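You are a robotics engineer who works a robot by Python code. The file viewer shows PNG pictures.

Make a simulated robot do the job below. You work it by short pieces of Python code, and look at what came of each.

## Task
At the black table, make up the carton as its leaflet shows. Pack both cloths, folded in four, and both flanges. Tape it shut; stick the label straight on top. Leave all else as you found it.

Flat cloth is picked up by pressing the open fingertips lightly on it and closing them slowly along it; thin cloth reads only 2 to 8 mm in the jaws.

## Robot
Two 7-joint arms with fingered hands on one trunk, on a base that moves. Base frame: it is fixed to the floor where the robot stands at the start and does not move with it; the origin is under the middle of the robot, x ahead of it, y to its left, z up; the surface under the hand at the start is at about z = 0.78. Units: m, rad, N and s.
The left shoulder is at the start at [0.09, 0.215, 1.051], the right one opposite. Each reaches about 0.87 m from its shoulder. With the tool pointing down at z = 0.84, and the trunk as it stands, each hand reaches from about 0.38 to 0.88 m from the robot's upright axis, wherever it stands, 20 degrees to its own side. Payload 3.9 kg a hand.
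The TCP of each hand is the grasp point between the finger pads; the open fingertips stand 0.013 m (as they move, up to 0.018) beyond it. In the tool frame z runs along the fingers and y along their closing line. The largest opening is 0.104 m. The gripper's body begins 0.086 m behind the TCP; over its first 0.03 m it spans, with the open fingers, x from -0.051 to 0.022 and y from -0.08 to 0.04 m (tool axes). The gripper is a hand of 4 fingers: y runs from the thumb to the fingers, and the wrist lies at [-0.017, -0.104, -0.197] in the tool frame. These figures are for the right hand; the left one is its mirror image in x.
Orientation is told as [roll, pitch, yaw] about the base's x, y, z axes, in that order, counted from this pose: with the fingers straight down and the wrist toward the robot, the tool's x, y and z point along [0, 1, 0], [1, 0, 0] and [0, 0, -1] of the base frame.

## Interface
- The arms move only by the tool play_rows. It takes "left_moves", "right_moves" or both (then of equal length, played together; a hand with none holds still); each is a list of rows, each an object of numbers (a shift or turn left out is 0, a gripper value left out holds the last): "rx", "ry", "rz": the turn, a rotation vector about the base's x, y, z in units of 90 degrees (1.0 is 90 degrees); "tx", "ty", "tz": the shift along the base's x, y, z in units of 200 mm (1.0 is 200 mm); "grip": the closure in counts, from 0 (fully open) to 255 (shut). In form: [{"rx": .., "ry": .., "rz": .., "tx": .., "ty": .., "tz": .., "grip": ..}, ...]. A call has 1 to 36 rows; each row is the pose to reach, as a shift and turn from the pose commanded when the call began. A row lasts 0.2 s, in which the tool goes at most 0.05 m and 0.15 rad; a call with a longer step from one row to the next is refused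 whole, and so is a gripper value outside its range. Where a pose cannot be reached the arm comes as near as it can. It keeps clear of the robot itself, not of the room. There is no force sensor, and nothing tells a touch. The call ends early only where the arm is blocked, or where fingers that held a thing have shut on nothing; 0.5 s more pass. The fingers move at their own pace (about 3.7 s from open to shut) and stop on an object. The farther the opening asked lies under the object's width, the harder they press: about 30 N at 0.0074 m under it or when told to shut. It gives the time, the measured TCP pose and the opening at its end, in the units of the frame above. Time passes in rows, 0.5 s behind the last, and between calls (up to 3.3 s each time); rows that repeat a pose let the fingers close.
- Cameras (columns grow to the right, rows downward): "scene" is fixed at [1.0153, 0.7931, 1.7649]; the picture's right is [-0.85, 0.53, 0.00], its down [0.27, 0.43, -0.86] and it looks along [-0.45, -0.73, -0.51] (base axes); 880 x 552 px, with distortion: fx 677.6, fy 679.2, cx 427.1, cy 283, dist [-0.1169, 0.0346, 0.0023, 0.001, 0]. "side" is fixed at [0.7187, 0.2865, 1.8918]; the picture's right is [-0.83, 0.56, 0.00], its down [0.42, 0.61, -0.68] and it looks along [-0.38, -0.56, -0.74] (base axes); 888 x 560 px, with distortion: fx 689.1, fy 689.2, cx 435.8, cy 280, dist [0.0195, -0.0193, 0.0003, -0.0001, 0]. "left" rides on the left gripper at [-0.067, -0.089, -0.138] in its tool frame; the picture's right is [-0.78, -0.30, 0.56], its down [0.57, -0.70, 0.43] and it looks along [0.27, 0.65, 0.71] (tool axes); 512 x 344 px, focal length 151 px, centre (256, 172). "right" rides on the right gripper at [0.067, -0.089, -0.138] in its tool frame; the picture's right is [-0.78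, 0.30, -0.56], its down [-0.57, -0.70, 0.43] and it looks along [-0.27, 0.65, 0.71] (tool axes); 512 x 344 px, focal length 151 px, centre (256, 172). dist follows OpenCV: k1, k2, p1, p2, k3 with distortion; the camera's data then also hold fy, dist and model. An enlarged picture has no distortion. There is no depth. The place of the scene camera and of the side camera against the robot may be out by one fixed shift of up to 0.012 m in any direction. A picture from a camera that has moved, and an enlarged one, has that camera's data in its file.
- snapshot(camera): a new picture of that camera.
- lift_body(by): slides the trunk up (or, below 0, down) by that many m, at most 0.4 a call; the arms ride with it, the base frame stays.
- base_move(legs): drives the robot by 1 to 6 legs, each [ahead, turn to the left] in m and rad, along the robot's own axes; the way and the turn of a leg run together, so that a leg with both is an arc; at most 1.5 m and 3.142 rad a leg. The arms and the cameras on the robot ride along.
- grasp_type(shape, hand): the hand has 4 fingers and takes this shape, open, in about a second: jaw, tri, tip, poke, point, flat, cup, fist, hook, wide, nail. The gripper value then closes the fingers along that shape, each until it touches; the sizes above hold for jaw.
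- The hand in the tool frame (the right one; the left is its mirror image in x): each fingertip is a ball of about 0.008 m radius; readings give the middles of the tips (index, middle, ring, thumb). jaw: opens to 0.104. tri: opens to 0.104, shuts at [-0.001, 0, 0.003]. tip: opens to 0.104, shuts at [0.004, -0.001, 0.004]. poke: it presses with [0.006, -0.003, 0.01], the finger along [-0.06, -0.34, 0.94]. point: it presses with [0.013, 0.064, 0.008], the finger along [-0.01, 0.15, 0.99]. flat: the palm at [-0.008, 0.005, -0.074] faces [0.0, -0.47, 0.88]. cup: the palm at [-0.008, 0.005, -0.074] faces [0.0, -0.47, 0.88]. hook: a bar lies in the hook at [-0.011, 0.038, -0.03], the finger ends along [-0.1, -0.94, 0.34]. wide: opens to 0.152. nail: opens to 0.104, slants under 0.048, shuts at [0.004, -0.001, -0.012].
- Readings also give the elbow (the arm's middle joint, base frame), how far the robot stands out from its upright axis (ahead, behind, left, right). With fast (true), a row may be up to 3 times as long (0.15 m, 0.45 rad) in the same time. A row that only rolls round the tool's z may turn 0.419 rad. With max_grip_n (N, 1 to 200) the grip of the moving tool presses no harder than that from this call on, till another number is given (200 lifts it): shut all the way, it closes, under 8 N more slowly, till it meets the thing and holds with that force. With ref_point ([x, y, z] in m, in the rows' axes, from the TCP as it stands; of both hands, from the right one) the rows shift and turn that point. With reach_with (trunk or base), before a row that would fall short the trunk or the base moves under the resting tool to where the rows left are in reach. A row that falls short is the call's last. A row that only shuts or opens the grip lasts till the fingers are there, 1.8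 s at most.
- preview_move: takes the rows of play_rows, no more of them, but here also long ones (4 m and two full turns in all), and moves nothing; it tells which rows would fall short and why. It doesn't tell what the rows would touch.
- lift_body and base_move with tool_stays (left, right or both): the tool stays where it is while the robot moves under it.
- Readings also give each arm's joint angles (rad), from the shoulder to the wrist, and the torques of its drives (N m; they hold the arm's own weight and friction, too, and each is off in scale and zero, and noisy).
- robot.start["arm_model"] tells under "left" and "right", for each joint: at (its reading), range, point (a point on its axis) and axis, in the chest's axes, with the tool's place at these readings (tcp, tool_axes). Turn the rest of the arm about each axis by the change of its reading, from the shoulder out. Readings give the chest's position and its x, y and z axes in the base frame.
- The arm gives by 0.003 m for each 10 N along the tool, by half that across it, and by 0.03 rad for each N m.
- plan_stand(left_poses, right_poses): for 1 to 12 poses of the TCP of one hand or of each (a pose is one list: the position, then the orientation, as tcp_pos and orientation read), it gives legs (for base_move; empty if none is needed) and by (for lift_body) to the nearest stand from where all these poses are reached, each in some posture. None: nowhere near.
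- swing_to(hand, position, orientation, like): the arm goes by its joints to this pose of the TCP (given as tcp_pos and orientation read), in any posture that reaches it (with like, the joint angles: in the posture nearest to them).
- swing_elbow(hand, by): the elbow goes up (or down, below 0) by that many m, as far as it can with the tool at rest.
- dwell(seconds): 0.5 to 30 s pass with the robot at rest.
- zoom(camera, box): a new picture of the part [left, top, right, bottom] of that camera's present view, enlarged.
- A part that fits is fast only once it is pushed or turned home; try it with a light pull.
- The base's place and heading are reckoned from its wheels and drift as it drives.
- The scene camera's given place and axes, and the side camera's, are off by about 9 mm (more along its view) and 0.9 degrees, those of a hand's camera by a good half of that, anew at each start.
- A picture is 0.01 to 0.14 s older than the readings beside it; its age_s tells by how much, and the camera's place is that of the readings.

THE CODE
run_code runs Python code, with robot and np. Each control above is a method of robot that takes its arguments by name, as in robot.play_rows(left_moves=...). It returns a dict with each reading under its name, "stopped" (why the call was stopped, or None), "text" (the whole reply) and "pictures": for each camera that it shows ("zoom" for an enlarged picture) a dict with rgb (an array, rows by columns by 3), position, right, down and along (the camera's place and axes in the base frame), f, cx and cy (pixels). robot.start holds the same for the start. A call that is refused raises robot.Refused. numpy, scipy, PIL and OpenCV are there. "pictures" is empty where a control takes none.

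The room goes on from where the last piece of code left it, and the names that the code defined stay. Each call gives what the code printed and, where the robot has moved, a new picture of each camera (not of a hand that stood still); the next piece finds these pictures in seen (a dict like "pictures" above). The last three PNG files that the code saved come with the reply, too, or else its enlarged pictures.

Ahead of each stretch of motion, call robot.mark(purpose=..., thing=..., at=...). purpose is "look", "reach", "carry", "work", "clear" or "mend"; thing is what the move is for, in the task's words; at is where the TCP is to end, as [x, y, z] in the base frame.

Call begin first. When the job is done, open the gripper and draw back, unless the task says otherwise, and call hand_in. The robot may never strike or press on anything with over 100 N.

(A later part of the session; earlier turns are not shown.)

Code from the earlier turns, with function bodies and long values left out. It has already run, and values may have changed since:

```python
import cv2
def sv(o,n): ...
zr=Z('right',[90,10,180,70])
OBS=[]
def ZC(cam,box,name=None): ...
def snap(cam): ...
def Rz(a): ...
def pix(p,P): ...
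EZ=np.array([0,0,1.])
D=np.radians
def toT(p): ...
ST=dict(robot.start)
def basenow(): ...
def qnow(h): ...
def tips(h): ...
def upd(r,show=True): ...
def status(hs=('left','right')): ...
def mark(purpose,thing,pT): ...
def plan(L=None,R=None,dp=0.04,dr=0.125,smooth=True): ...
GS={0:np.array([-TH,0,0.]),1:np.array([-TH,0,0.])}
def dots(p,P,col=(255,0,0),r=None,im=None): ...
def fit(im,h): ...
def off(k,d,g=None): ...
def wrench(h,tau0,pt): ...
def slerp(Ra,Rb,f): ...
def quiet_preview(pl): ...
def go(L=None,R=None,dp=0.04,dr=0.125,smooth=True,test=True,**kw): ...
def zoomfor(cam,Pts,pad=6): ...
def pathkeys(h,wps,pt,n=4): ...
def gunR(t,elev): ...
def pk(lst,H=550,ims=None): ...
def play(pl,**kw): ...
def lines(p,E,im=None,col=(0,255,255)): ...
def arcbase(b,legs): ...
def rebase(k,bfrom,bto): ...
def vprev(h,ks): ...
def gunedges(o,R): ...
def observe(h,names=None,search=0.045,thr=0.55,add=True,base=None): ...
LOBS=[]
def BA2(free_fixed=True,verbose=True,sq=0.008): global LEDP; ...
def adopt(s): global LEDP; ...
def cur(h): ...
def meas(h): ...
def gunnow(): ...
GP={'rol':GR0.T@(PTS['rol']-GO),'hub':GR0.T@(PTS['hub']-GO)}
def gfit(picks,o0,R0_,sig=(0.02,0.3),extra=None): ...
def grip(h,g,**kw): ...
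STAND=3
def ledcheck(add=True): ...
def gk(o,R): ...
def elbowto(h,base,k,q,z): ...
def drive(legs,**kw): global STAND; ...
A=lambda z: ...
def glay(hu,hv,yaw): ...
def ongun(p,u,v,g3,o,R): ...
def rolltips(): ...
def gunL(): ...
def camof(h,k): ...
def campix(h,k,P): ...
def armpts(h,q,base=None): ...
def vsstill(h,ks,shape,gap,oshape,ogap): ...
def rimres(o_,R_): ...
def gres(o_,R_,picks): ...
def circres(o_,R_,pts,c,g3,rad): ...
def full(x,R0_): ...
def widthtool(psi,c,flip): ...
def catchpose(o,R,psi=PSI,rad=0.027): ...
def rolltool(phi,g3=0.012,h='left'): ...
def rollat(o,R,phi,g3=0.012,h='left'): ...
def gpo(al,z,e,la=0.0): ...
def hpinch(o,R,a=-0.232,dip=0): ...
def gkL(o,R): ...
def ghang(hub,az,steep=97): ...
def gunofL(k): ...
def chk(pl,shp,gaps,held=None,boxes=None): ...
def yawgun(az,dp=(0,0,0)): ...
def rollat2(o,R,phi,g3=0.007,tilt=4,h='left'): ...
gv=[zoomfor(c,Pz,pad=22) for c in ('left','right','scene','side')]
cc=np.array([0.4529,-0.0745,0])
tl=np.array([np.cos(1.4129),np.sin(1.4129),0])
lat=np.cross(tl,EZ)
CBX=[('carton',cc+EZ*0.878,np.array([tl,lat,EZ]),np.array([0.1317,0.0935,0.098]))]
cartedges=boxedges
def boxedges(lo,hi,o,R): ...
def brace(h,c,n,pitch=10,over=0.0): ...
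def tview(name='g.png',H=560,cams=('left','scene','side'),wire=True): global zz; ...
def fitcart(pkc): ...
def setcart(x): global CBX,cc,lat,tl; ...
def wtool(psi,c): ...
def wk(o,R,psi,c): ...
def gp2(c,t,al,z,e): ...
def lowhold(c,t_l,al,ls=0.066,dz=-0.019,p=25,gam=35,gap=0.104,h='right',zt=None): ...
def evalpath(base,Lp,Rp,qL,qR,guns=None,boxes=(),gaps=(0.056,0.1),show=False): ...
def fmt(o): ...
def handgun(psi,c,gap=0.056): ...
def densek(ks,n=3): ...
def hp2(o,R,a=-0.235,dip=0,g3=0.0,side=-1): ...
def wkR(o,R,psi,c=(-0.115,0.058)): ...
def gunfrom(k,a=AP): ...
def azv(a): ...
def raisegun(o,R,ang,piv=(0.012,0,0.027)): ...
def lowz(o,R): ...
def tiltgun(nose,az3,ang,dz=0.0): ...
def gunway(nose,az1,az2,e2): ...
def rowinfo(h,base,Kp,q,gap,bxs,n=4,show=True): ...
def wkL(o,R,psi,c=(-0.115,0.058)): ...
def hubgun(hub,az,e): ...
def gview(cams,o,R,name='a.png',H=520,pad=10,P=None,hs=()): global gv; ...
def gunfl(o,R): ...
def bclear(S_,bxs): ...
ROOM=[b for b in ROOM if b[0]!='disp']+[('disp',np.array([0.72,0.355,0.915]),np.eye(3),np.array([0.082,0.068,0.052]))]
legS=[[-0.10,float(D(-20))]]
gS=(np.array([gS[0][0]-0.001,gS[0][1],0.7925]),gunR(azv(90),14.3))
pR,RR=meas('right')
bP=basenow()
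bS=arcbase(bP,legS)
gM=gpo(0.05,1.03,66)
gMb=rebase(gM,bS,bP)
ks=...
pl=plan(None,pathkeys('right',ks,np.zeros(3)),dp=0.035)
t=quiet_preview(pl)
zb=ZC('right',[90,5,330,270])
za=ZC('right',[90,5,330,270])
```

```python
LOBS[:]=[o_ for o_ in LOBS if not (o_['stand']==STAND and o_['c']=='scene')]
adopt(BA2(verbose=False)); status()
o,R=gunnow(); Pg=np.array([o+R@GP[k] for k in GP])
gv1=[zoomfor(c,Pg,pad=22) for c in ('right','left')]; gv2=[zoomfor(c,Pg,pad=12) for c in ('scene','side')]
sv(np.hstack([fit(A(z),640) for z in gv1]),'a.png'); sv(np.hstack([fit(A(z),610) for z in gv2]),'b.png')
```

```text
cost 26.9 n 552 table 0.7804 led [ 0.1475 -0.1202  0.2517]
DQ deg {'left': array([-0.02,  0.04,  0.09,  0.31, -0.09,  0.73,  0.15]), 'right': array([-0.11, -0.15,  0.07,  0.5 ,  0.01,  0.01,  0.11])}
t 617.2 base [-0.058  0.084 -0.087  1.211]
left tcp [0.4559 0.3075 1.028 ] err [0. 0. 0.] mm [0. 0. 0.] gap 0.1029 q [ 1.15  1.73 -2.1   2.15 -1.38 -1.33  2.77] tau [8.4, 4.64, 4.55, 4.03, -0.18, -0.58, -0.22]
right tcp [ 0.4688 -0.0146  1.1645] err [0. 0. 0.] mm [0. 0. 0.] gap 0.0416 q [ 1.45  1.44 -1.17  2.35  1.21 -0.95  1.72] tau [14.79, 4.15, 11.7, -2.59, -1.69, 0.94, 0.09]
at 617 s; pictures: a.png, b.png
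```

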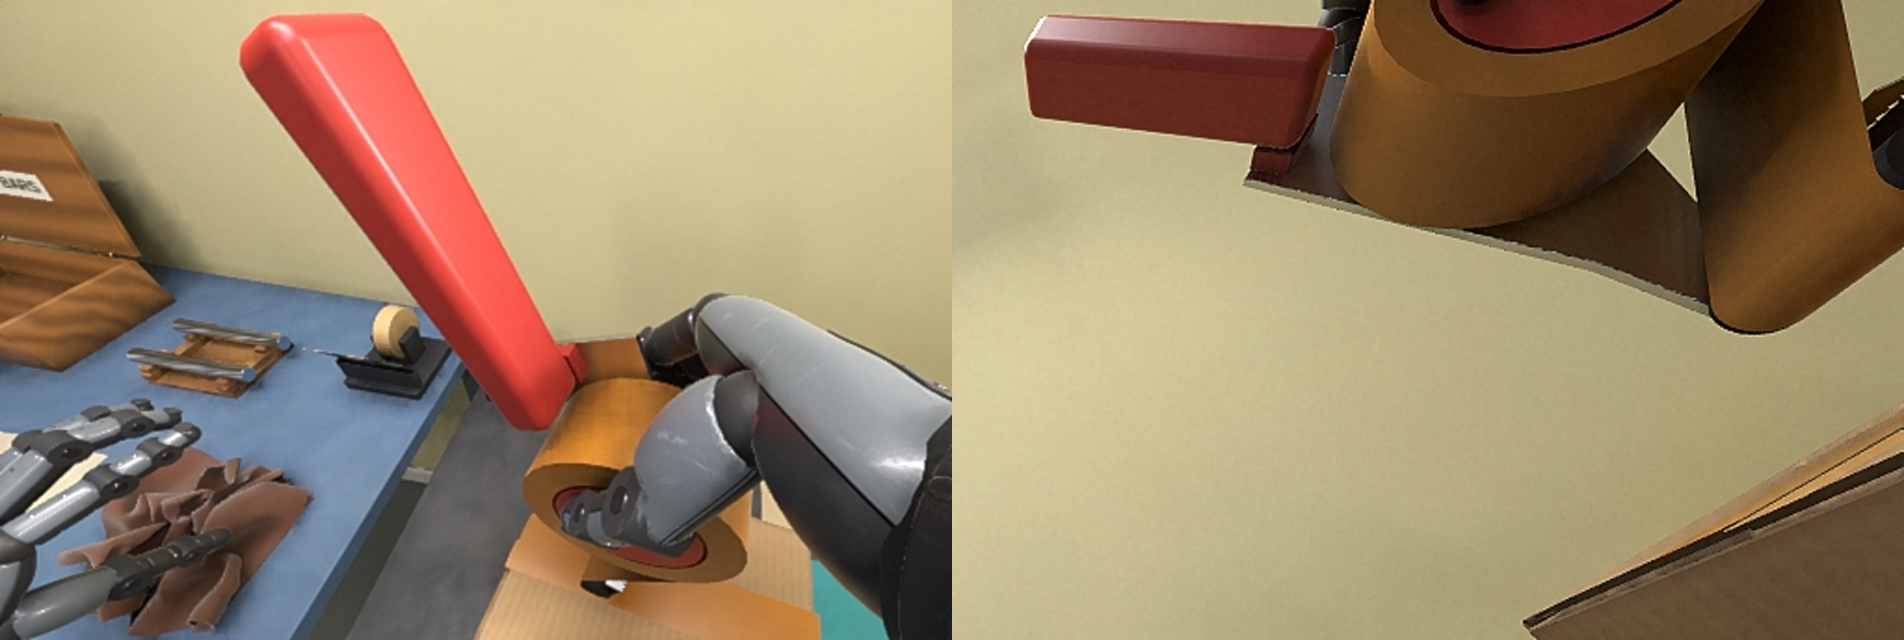

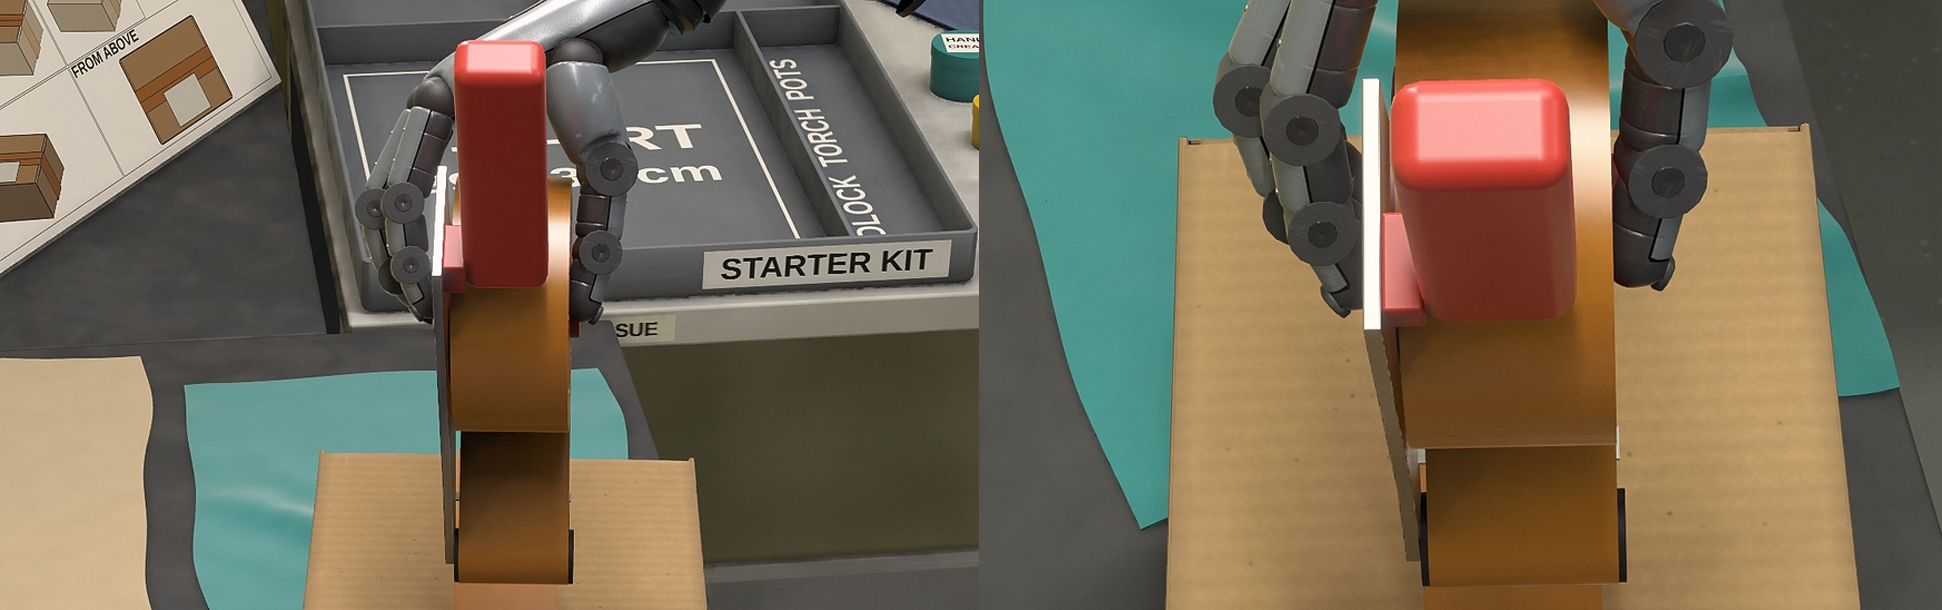

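```python
GP['rolF']=np.array([0,0,-0.0245]); GP['tail']=np.array([-0.290,0.0275,0]); pLo=(-0.1795,0.0162,-0.0298)
P1=pk([(438,166,'pT'),(433,276,pLo),(573,556,'rol'),(454,556,'rolF'),(498,57,'tail'),(1364,79,'pT'),(1365,329,pLo),(1625,535,'rol'),(1421,539,'rolF'),(1480,133,'tail')],610,gv2)
P2=pk([(597,590,'rol'),(1243,185,pLo)],640,gv1)
o,R=gfit(P1+P2,*gunnow()); print(o,R); pR,RR=meas('right'); GINT=(RR.T@(o-pR),RR.T@R); print(np.round((tips('right')-o)@R,4))
print('rel carton',np.round([(o-cc)@tl,(o-cc)@lat,o[2]],4),'g3',np.round([R[:,2]@tl,R[:,2]@lat,R[2,2]],3))
sv(np.hstack([fit(dots(z,tips('right'),r=0.008,im=lines(z,gunedges(o,R))),610) for z in gv2]),'b.png')
bS=basenow()
GO=[gpo(-0.03,1.03,88),gpo(-0.12,1.025,112),gpo(-0.17,0.98,135),gpo(-0.162,0.917,143)]
for zel in (None,1.2,1.12):
    q=qnow('right') if zel is None else elbowto('right',bS,cur('right'),qnow('right'),zel)[0]
    print(zel); rs,w=rowinfo('right',bS,[cur('right')]+[gk(*g) for g in GO],q,0.045,ROOM+CBX)
print(vprev('right',[gk(*g) for g in densek(GO,3)]))
```

```text
res [ -1.4   0.6  -2.3  -2.3  -0.5  -0.1  -0.6  -1.1   1.    2.5  -1.2   0.9  -1.7  -1.    0.2   0.2  -0.4   0.4   0.9   0.7  -3.8  10.1   0.3 -12.1]
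[ 0.455  -0.0234  1.03  ] [[-0.0849 -0.1537 -0.9845]
 [-0.408  -0.896   0.1751]
 [-0.909   0.4165  0.0134]]
[[-0.1336  0.0372 -0.0403]
 [-0.1163  0.0491 -0.0422]
 [-0.1009  0.0639 -0.0419]
 [-0.125   0.0435  0.0236]]
rel carton [ 0.0505 -0.0018  1.03  ] g3 [ 0.026 -1.     0.013]
None
[ 1.44  1.44 -1.16  2.36  1.21 -0.95  1.72] 0.000 el [ 0.14 -0.39  1.29] wr [ 0.38 -0.1   1.29] 164 ('carton', 'f2')
[ 1.21  1.96 -1.15  2.36  2.06 -0.32  0.92] 0.000 el [-0.01 -0.42  1.32] wr [ 0.36 -0.27  1.23] 150 ('carton', 'f2')
[ 2.45  2.3  -2.52  1.95  2.81 -0.72  0.05] 0.019 el [-0.07 -0.42  1.23] wr [ 0.31 -0.42  1.16] 139 ('carton', 'f2')
[ 2.41  2.52 -2.52  1.82  2.81 -0.9   0.14] 0.083 el [-0.1  -0.4   1.19] wr [ 0.26 -0.48  1.1 ] 150 ('carton', 'f2')
[ 2.3   2.52 -2.52  1.88  2.81 -0.83  0.16] 0.129 el [-0.12 -0.39  1.2 ] wr [ 0.24 -0.47  1.08] 56 ('table', 'base')
1.2
[ 0.99  1.2  -0.66  2.33  1.11 -1.25  1.6 ] 0.000 el [ 0.17 -0.39  1.2 ] wr [ 0.38 -0.1   1.29] 164 ('carton', 'f2')
[-0.    1.6   0.16  2.31  1.72 -0.58  1.12] 0.000 el [-0.   -0.43  1.22] wr [ 0.36 -0.27  1.23] 150 ('carton', 'f2')
[-0.16  1.    0.46  1.96  2.12 -0.97  0.53] 0.000 el [-0.04 -0.39  1.06] wr [ 0.33 -0.42  1.14] 139 ('carton', 'f2')
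[-0.01  0.64  0.55  1.48  2.24 -1.33  0.3 ] 0.000 el [-0.   -0.33  0.99] wr [ 0.32 -0.5   0.99] 150 ('carton', 'f2')
[ 0.1   0.48  0.61  1.19  2.17 -1.51  0.16] 0.000 el [ 0.03 -0.3   0.97] wr [ 0.32 -0.49  0.89] 53 ('table', 'arm')
1.12
[ 0.82  0.93 -0.46  2.31  0.98 -1.49  1.48] 0.000 el [ 0.19 -0.35  1.13] wr [ 0.38 -0.1   1.29] 164 ('carton', 'f2')
[ 0.17  1.    0.18  2.32  1.38 -1.11  1.11] 0.000 el [ 0.04 -0.39  1.07] wr [ 0.36 -0.27  1.23] 150 ('carton', 'f2')
[-0.03  0.74  0.53  1.99  1.87 -1.19  0.64] 0.000 el [-0.01 -0.35  1.01] wr [ 0.33 -0.42  1.14] 139 ('carton', 'f2')
[ 0.05  0.53  0.65  1.5   2.1  -1.42  0.36] 0.000 el [ 0.02 -0.31  0.97] wr [ 0.32 -0.5   0.99] 150 ('carton', 'f2')
[ 0.13  0.43  0.68  1.2   2.09 -1.55  0.19] 0.000 el [ 0.04 -0.29  0.96] wr [ 0.32 -0.49  0.89] 53 ('table', 'arm')
every row is in reach
at 617 s; pictures: scene, side, b.png
```

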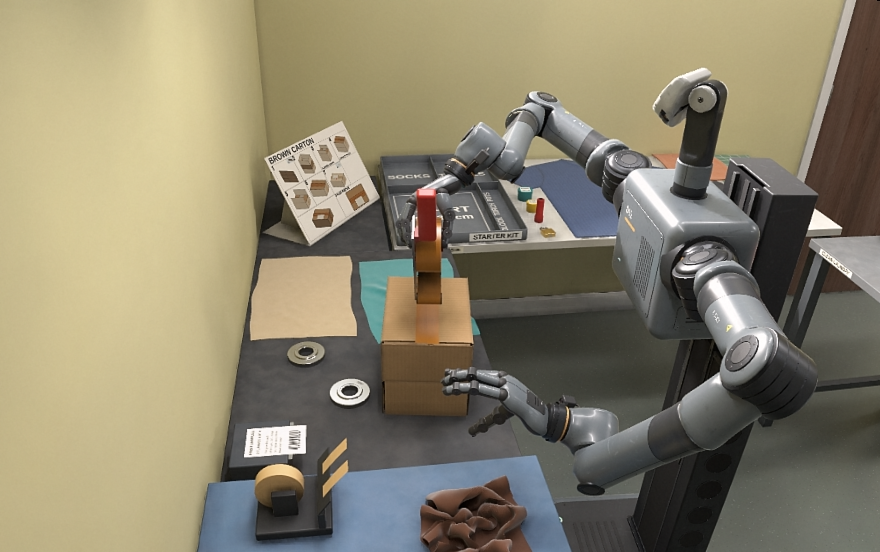

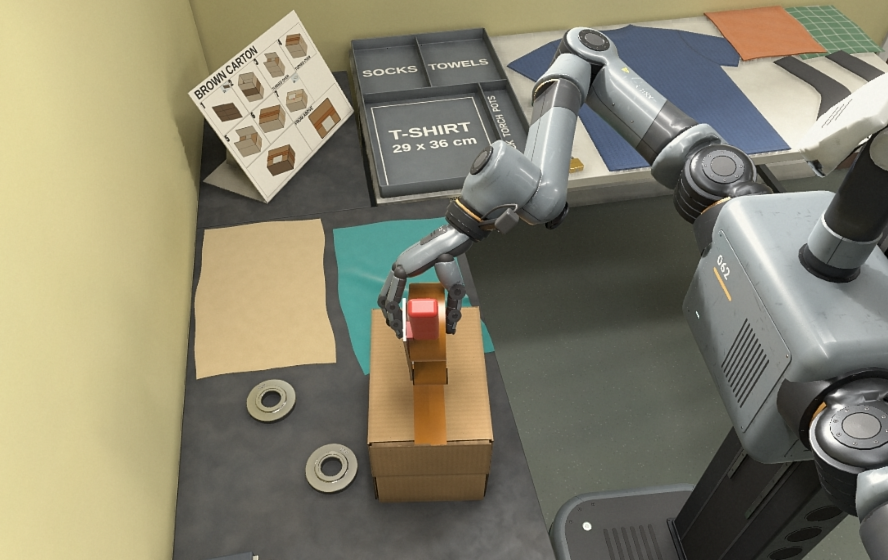

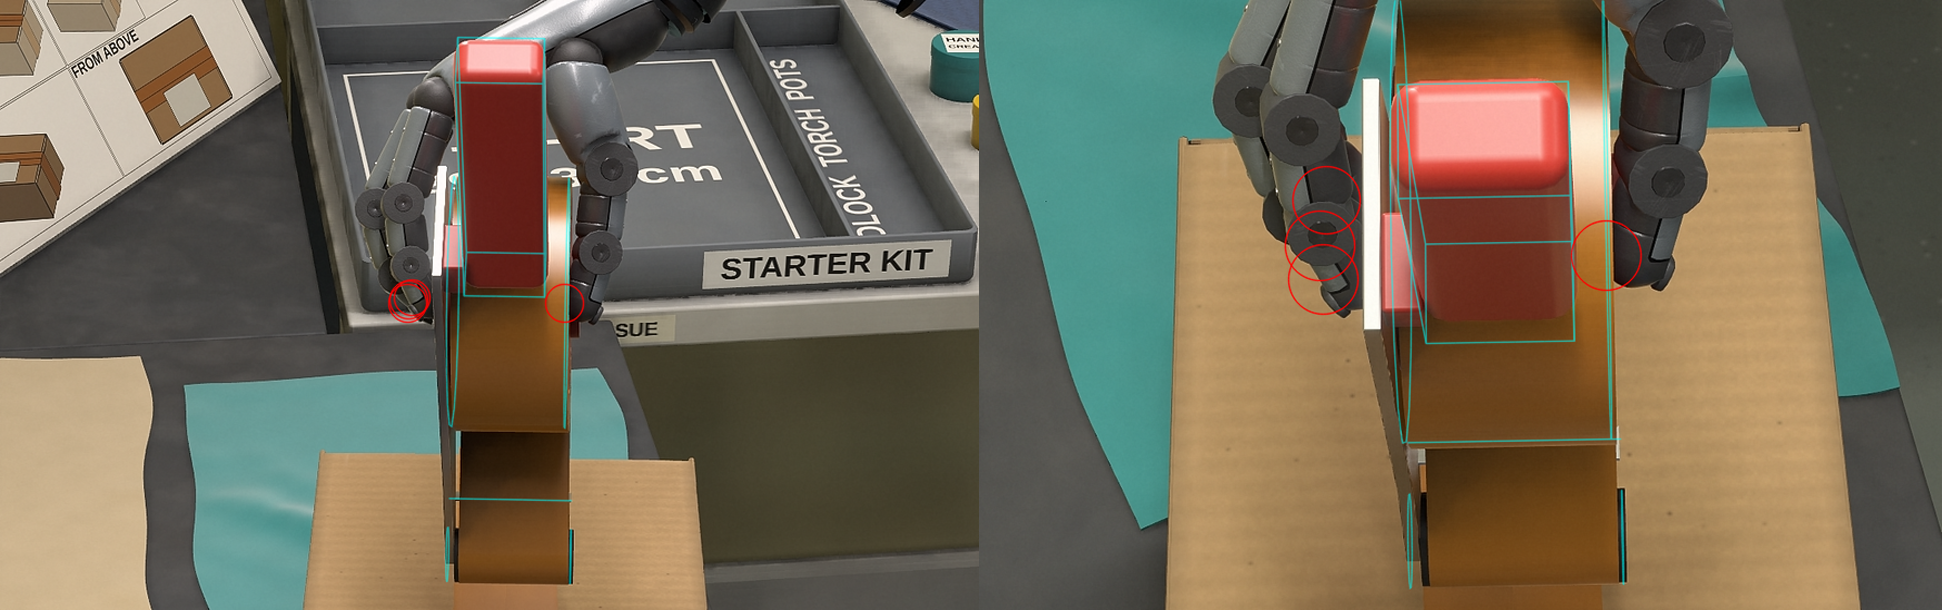

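```python
print(GS[STAND],GS[STAND-1])
LOBS[:]=[o_ for o_ in LOBS if o_['stand']!=STAND]; OBS[:]=[o_ for o_ in OBS if o_['stand']!=STAND]
adopt(BA2(verbose=False)); status(('right',)); print(GS[STAND],GS[STAND-1])
gv1=[zoomfor(c,Pg,pad=22) for c in ('right','left')]
P2=pk([(597,590,'rol'),(1243,185,pLo)],640,gv1)
o,R=gfit(P1+P2,o,R); print(o,R); pR,RR=meas('right'); GINT=(RR.T@(o-pR),RR.T@R); print(np.round((tips('right')-o)@R,4))
sv(np.hstack([fit(dots(z,tips('right'),r=0.008,im=lines(z,gunedges(o,R))),610) for z in gv2]),'b.png')
sv(np.hstack([fit(lines(z,gunedges(o,R)+cartedges(cc,tl,lat)),640) for z in gv1]),'a.png')
```

```text
[0.4032 0.0073 0.0025] [0.4015 0.0025 0.0017]
cost 25.9 n 542 table 0.7802 led [ 0.1473 -0.1208  0.2512]
DQ deg {'left': array([ 0.11,  0.01,  0.01,  0.31, -0.05,  0.65,  0.18]), 'right': array([-0.12, -0.17,  0.05,  0.49, -0.01,  0.03,  0.11])}
t 617.2 base [-0.064  0.084 -0.088  1.211]
right tcp [ 0.4629 -0.015   1.1643] err [0. 0. 0.] mm [0. 0. 0.] gap 0.0416 q [ 1.45  1.44 -1.17  2.35  1.21 -0.95  1.72] tau [14.79, 4.15, 11.7, -2.59, -1.69, 0.94, 0.09]
[0.4024 0.0015 0.0025] [0.4024 0.0015 0.0025]
res [-1.4  0.9 -2.3 -2.  -0.5  0.1 -0.6 -0.9  1.1  2.9 -1.1  0.7 -1.7 -1.3  0.1 -0.2 -0.4  0.1  0.9  0.4 -7.6  9.1 -0.  -4.8]
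[ 0.4548 -0.0242  1.0293] [[-0.0849 -0.1535 -0.9845]
 [-0.4079 -0.8961  0.1749]
 [-0.9091  0.4164  0.0134]]
[[-0.1338  0.038  -0.0346]
 [-0.1164  0.0498 -0.0364]
 [-0.101   0.0647 -0.0361]
 [-0.1251  0.0442  0.0293]]
at 617 s; pictures: b.png, a.png
```

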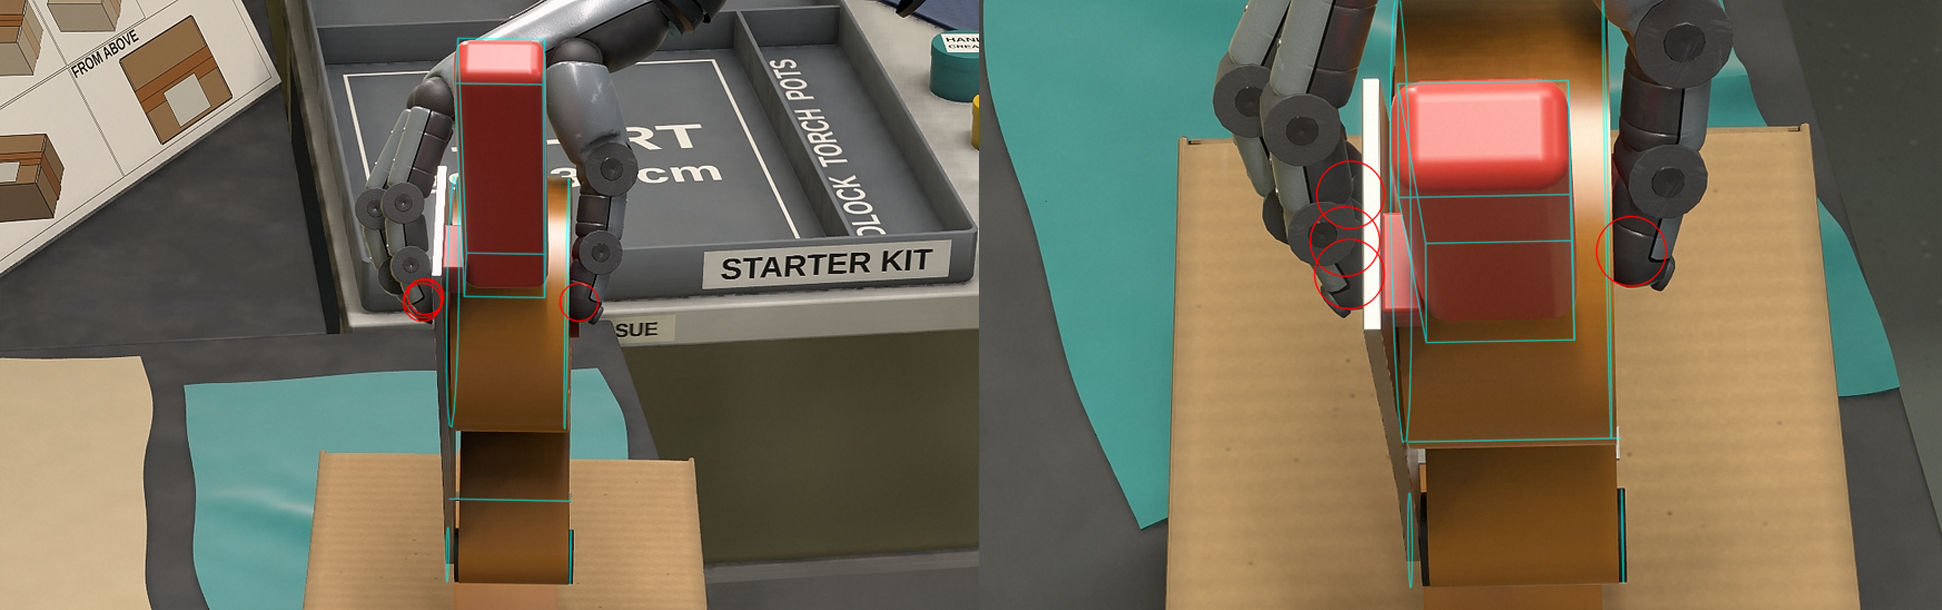

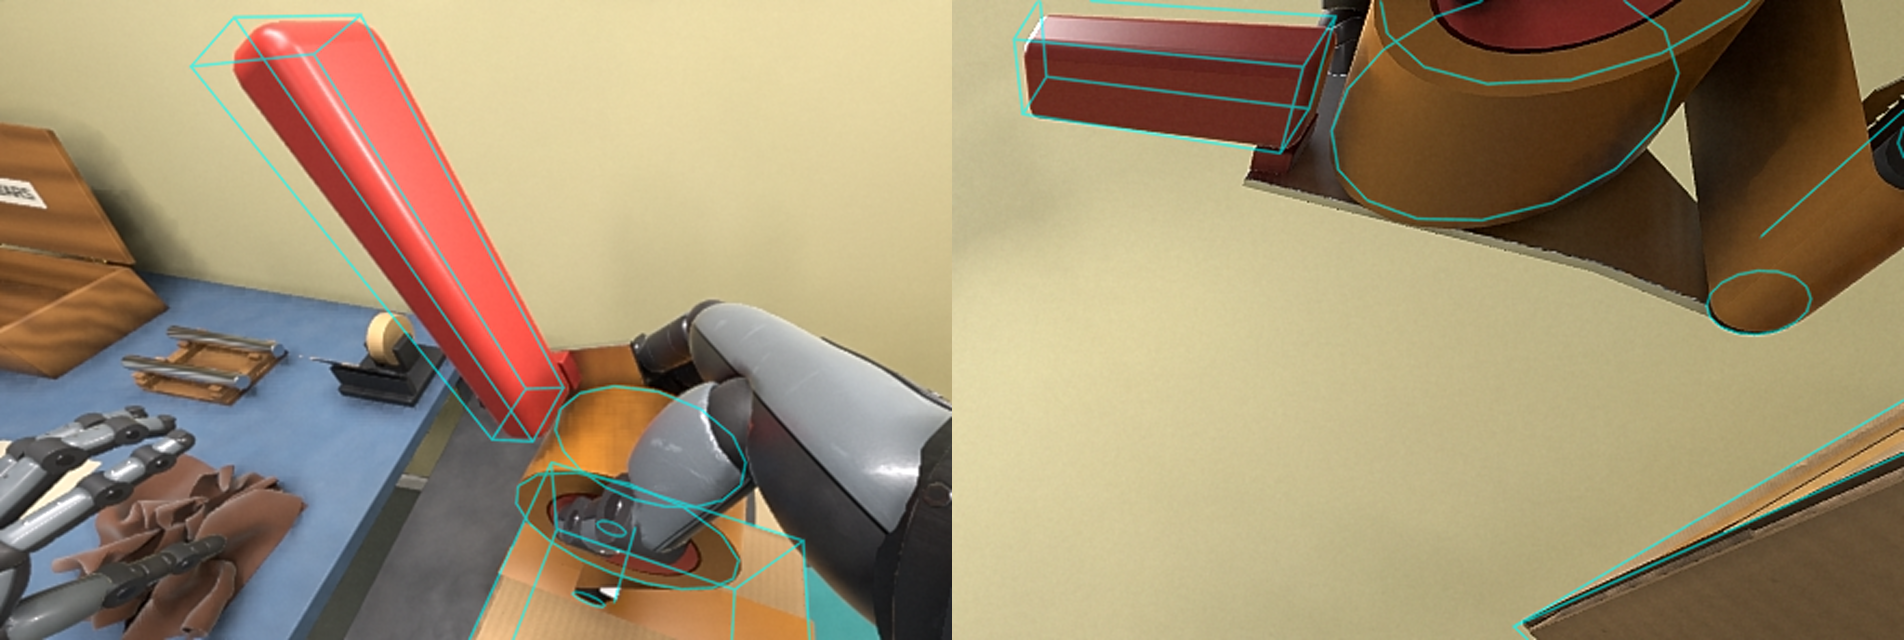

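```python
mark('carry','tape gun',gk(*GO[-1])[0])
upd(robot.swing_elbow(hand='right',by=-0.13)); print(np.round(qnow('right'),2),toT(ST['right_elbow']))
kH=lowhold(cc,tl,0.025,h='left'); pL_,RL_=cur('left')
Lk=[cur('left'),(kH[0]+EZ*0.09+tl*0.15-lat*0.01,slerp(RL_,kH[1],0.6)),off(kH,EZ*0.05+tl*0.02),off(kH,EZ*0.024)]
pl=plan(pathkeys('left',Lk,np.zeros(3)),pathkeys('right',[gk(*g) for g in GO],np.zeros(3)),dp=0.04)
chk(pl,{'left':'jaw','right':'jaw'},{'left':0.104,'right':0.045},'right',ROOM+CBX); t=quiet_preview(pl); assert t.startswith('every row'),t
play(pl); status()
```

```text
[ 0.92  1.09 -0.57  2.31  1.06 -1.35  1.55] [ 0.1662 -0.3772  1.1709]
left n 16 ik 0.0000 m 0.23 [ 0.7  0.8 -1.6  1.9 -1.5 -1.   2.3] box [(5, 15, 'carton'), (10, 14, 'carton'), (14, 13, 'carton'), (15, 12, 'carton')]
right n 16 ik 0.0000 m 0.14 [ 0.1  0.5  0.6  1.2  2.2 -1.5  0.2] box [(54, 15, 'table'), (79, 14, 'table'), (128, 15, 'white'), (129, 13, 'table')]
arms [314, 351, 387, 423, 432, 420, 406, 390, 373, 358, 344, 328, 313, 298, 288, 287]
gun-other [279, 318, 355, 387, 388, 371, 353, 333, 313, 292, 271, 251, 231, 217, 210, 210]
gun-box [(15, 15, 'carton'), (17, 14, 'carton'), (21, 13, 'carton')]
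t 623.1 base [-0.064  0.083 -0.089  1.212]
left tcp [ 0.3584 -0.028   0.9358] err [-0.6 -1.   0.2] mm [ 0.   0.  -0.1] gap 0.1029 q [ 1.03  0.76 -1.96  1.9  -1.27 -1.31  2.36] tau [11.04, 1.07, 5.95, 6.32, -0.69, -0.49, -0.21]
right tcp [ 0.4089 -0.3636  0.9568] err [-1.1 -0.8  0.6] mm [-0.2 -0.1 -0.2] gap 0.0413 q [ 0.08  0.52  0.55  1.17  2.24 -1.47  0.13] tau [11.07, 12.44, 5.38, 7.99, 2.17, -0.09, 0.1]
at 623 s; pictures: scene, right, left, side
```

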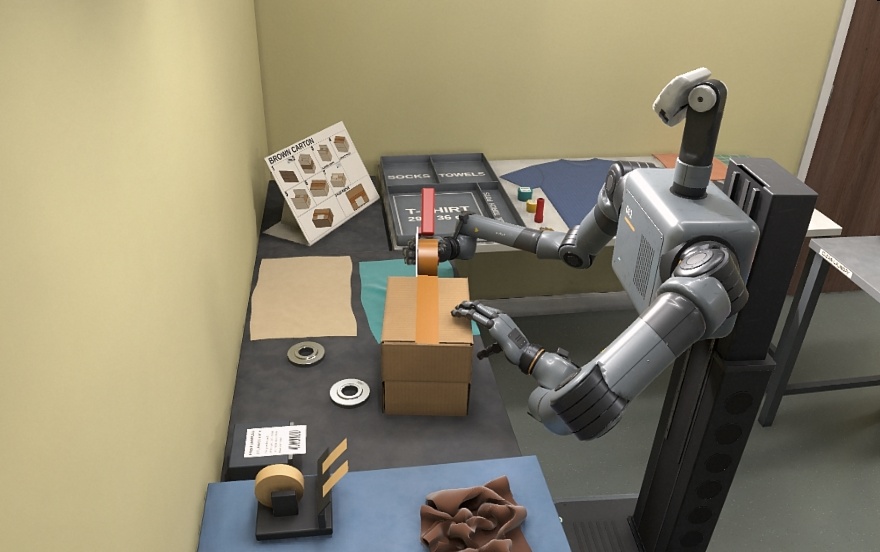

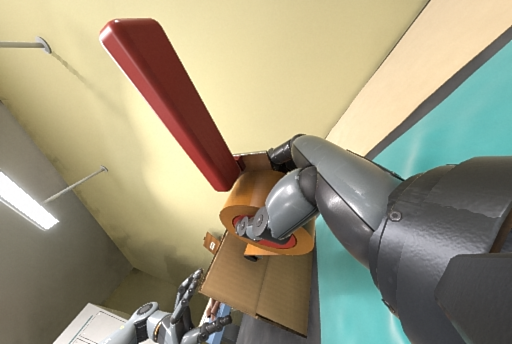

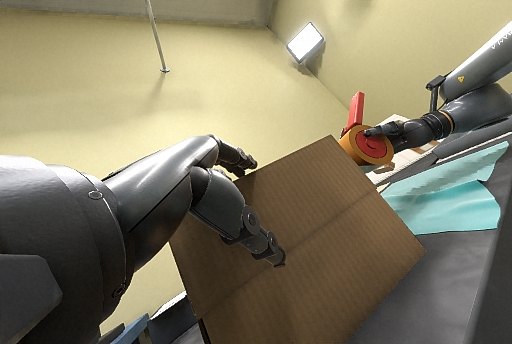

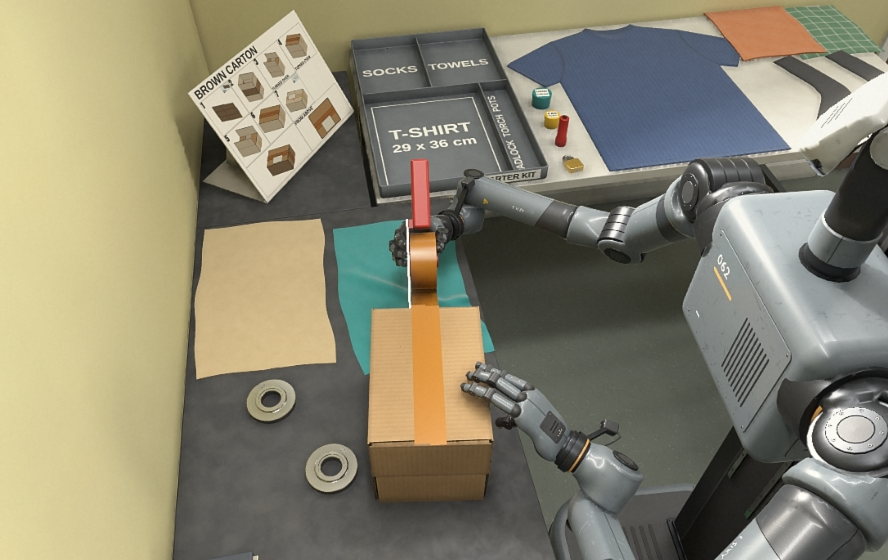

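```python
tL0=np.array(ST['left_joint torques'])
mark('work','carton',kH[0]); go([off(kH,-EZ*0.001)],[gk(*gpo(-0.150,0.915,143))],dp=0.008,smooth=False)
tR0=np.array(ST['right_joint torques']); print('FL',np.round(wrench('left',tL0,tips('left')[1]),1))
def rstat():
    o,R=gunnow(); F=wrench('right',tR0,o); print('roller al,lat,z',np.round([(o-cc)@tl,(o-cc)@lat,o[2]],4),'F tl,lat,z',np.round([F@tl,F@lat,F[2]],1),'gap',ST['right_finger_gap'])
def rview(name='a.png',wire=False):
    global zr
    o,R=gunnow(); zr=[ZC('right',[190,205,330,300]),zoomfor('side',np.array([o+d for d in np.vstack([np.eye(3)*0.05,-np.eye(3)*0.05])]),pad=4)]
    sv(np.hstack([fit(lines(z,gunedges(o,R)[12:44]+cartedges(cc,tl,lat)) if wire else A(z),620) for z in zr]),name)
rview('a.png',True)
mark('work','tape gun',gk(*gpo(-0.138,0.915,143))[0]); go(None,[gk(*gpo(-0.138,0.915,143))],dp=0.004,smooth=False); rstat(); rview('b.png')
```

```text
FL [ -1.1   1.6 -24.8]
roller al,lat,z [-0.1414 -0.0006  0.9151] F tl,lat,z [ 5.7  0.4 -0.4] gap 0.0413
at 628 s; pictures: scene, right, left, side, a.png, b.png
```

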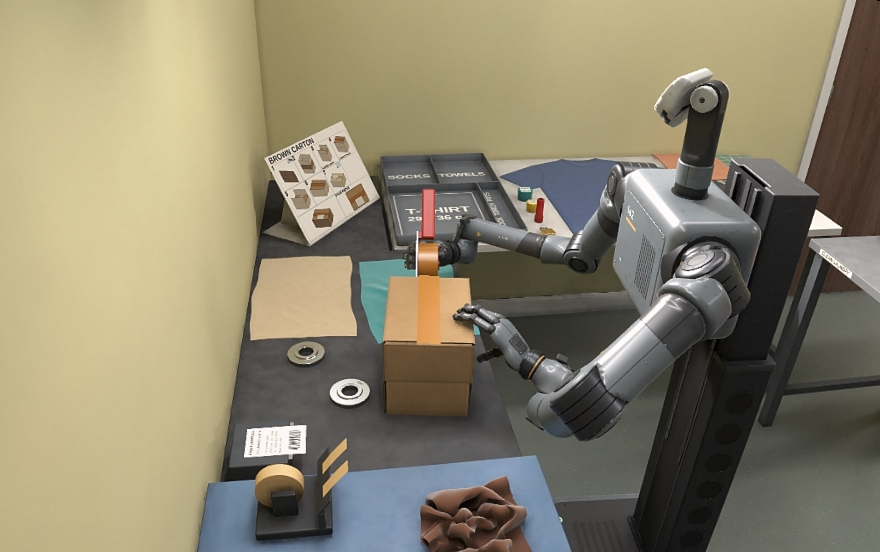

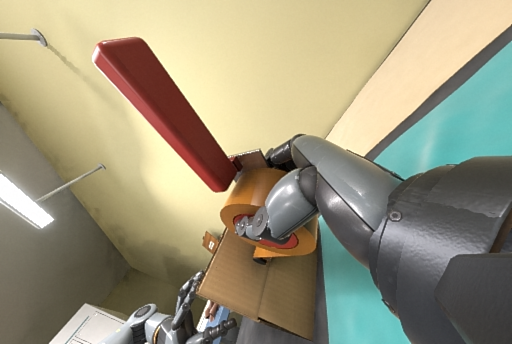

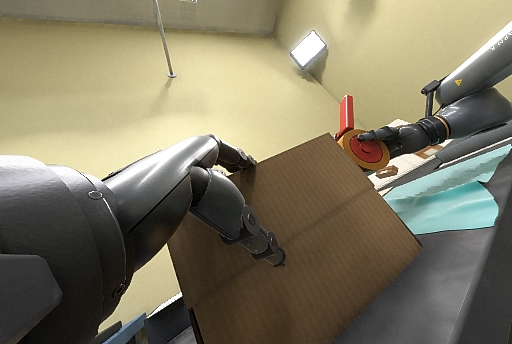

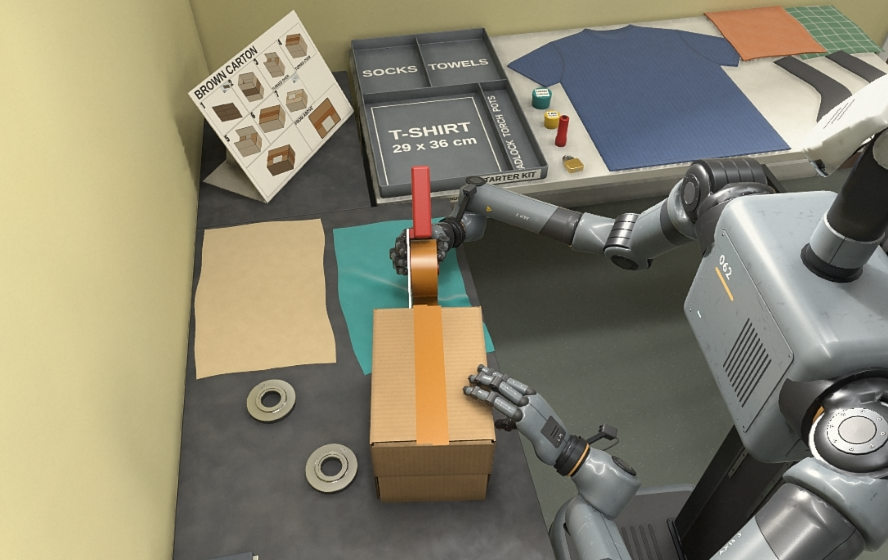

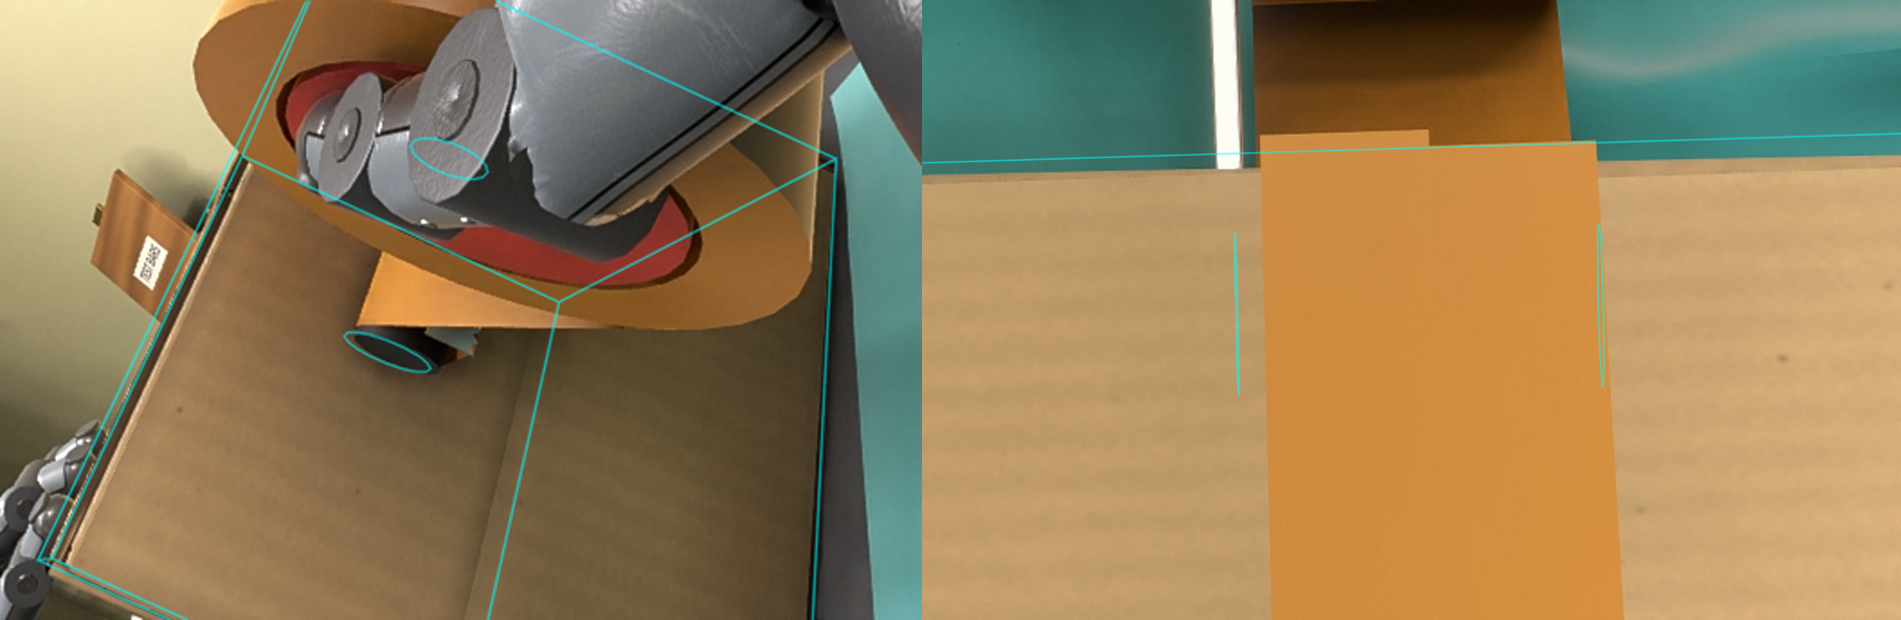

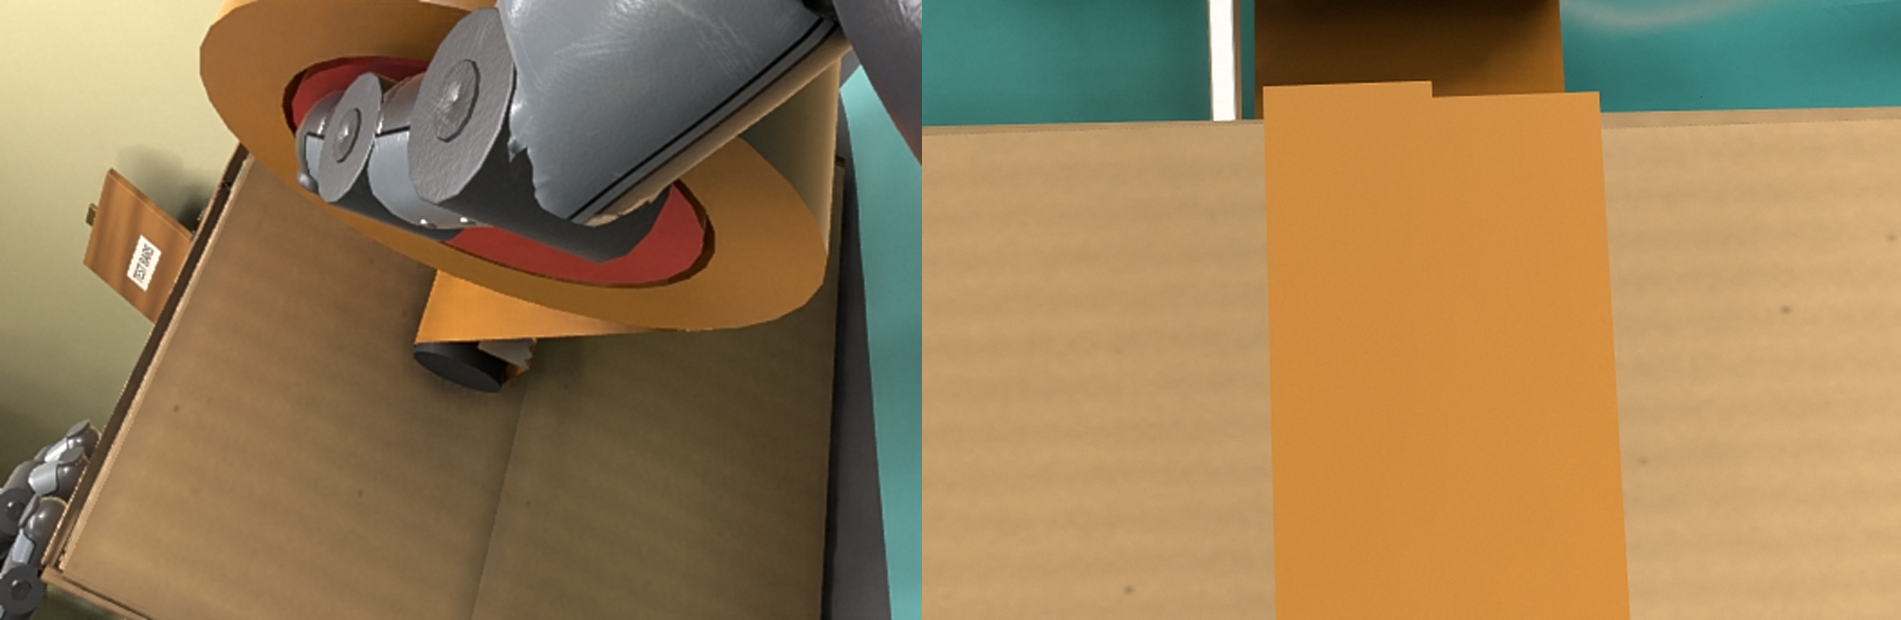

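```python
PIV=np.array([-0.125,0.044,0.0]); GINT0=(GINT[0].copy(),GINT[1].copy())
def gpiv(th):
    R=GINT0[1]@Rz(D(th)); return (GINT0[0]+GINT0[1]@PIV-R@PIV,R)
def hmask(p):
    im=np.asarray(p['rgb']).astype(float); r,g,b=im[...,0],im[...,1],im[...,2]
    m=((r>1.9*g)&(r>1.7*b)&(r>35)).astype('uint8'); m[170:]=0
    n,lab,st,_=cv2.connectedComponentsWithStats(m); i=1+st[1:,4].argmax(); return lab==i
def hang_(p):
    Y,X_=np.nonzero(hmask(p)); return X_.mean(),Y.mean(),len(Y)
def hpred(th,p):
    g=gpiv(th); pR,RR=meas('right'); o=pR+RR@g[0]; R=RR@g[1]
    P=np.array([o+R@[x,y,z] for x in(-0.289,-0.168) for y in (0.019,0.0365) for z in (-0.015,0.015)]); u,v=pix(p,P)
    m=np.zeros((344,512),'uint8'); cv2.fillConvexPoly(m,cv2.convexHull(np.int32(np.c_[u,v]*16)),1,8,4); m[170:]=0; return m>0
def repiv(show=True):
    global GINT,PTH
    p=snap('right'); m=hmask(p); ths=np.arange(-50,50,1.0); sc=np.array([(m&k).sum()/max((m|k).sum(),1) for k in (hpred(t_,p) for t_ in ths)])
    t0=ths[sc.argmax()]; ths=t0+np.arange(-1.5,1.6,0.25); sc=np.array([(m&k).sum()/max((m|k).sum(),1) for k in (hpred(t_,p) for t_ in ths)]); PTH=ths[sc.argmax()]; GINT=gpiv(PTH)
    o,R=gunnow(); e=np.degrees(np.arctan2(-R[2,0],-R[:,0]@tl))
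    if show: print('pivot %.1f iou %.2f elev %.1f'%(PTH,sc.max(),e))
    return e
repiv(); rstat(); rview('a.png',True)
p=snap('right'); sv(cv2.resize(lines(p,gunedges(*gunnow())),None,fx=2.5,fy=2.5,interpolation=cv2.INTER_CUBIC),'b.png')
o,R=gunnow(); z=zoomfor('left',np.array([o+R@GP[k] for k in GP]),pad=8); sv(fit(lines(z,gunedges(o,R)),600),'c.png')
```

```text
pivot 4.8 iou 0.88 elev 137.8
roller al,lat,z [-0.1453 -0.0006  0.9048] F tl,lat,z [ 5.8  0.4 -0.6] gap 0.0413
at 628 s; pictures: a.png, b.png, c.png
```

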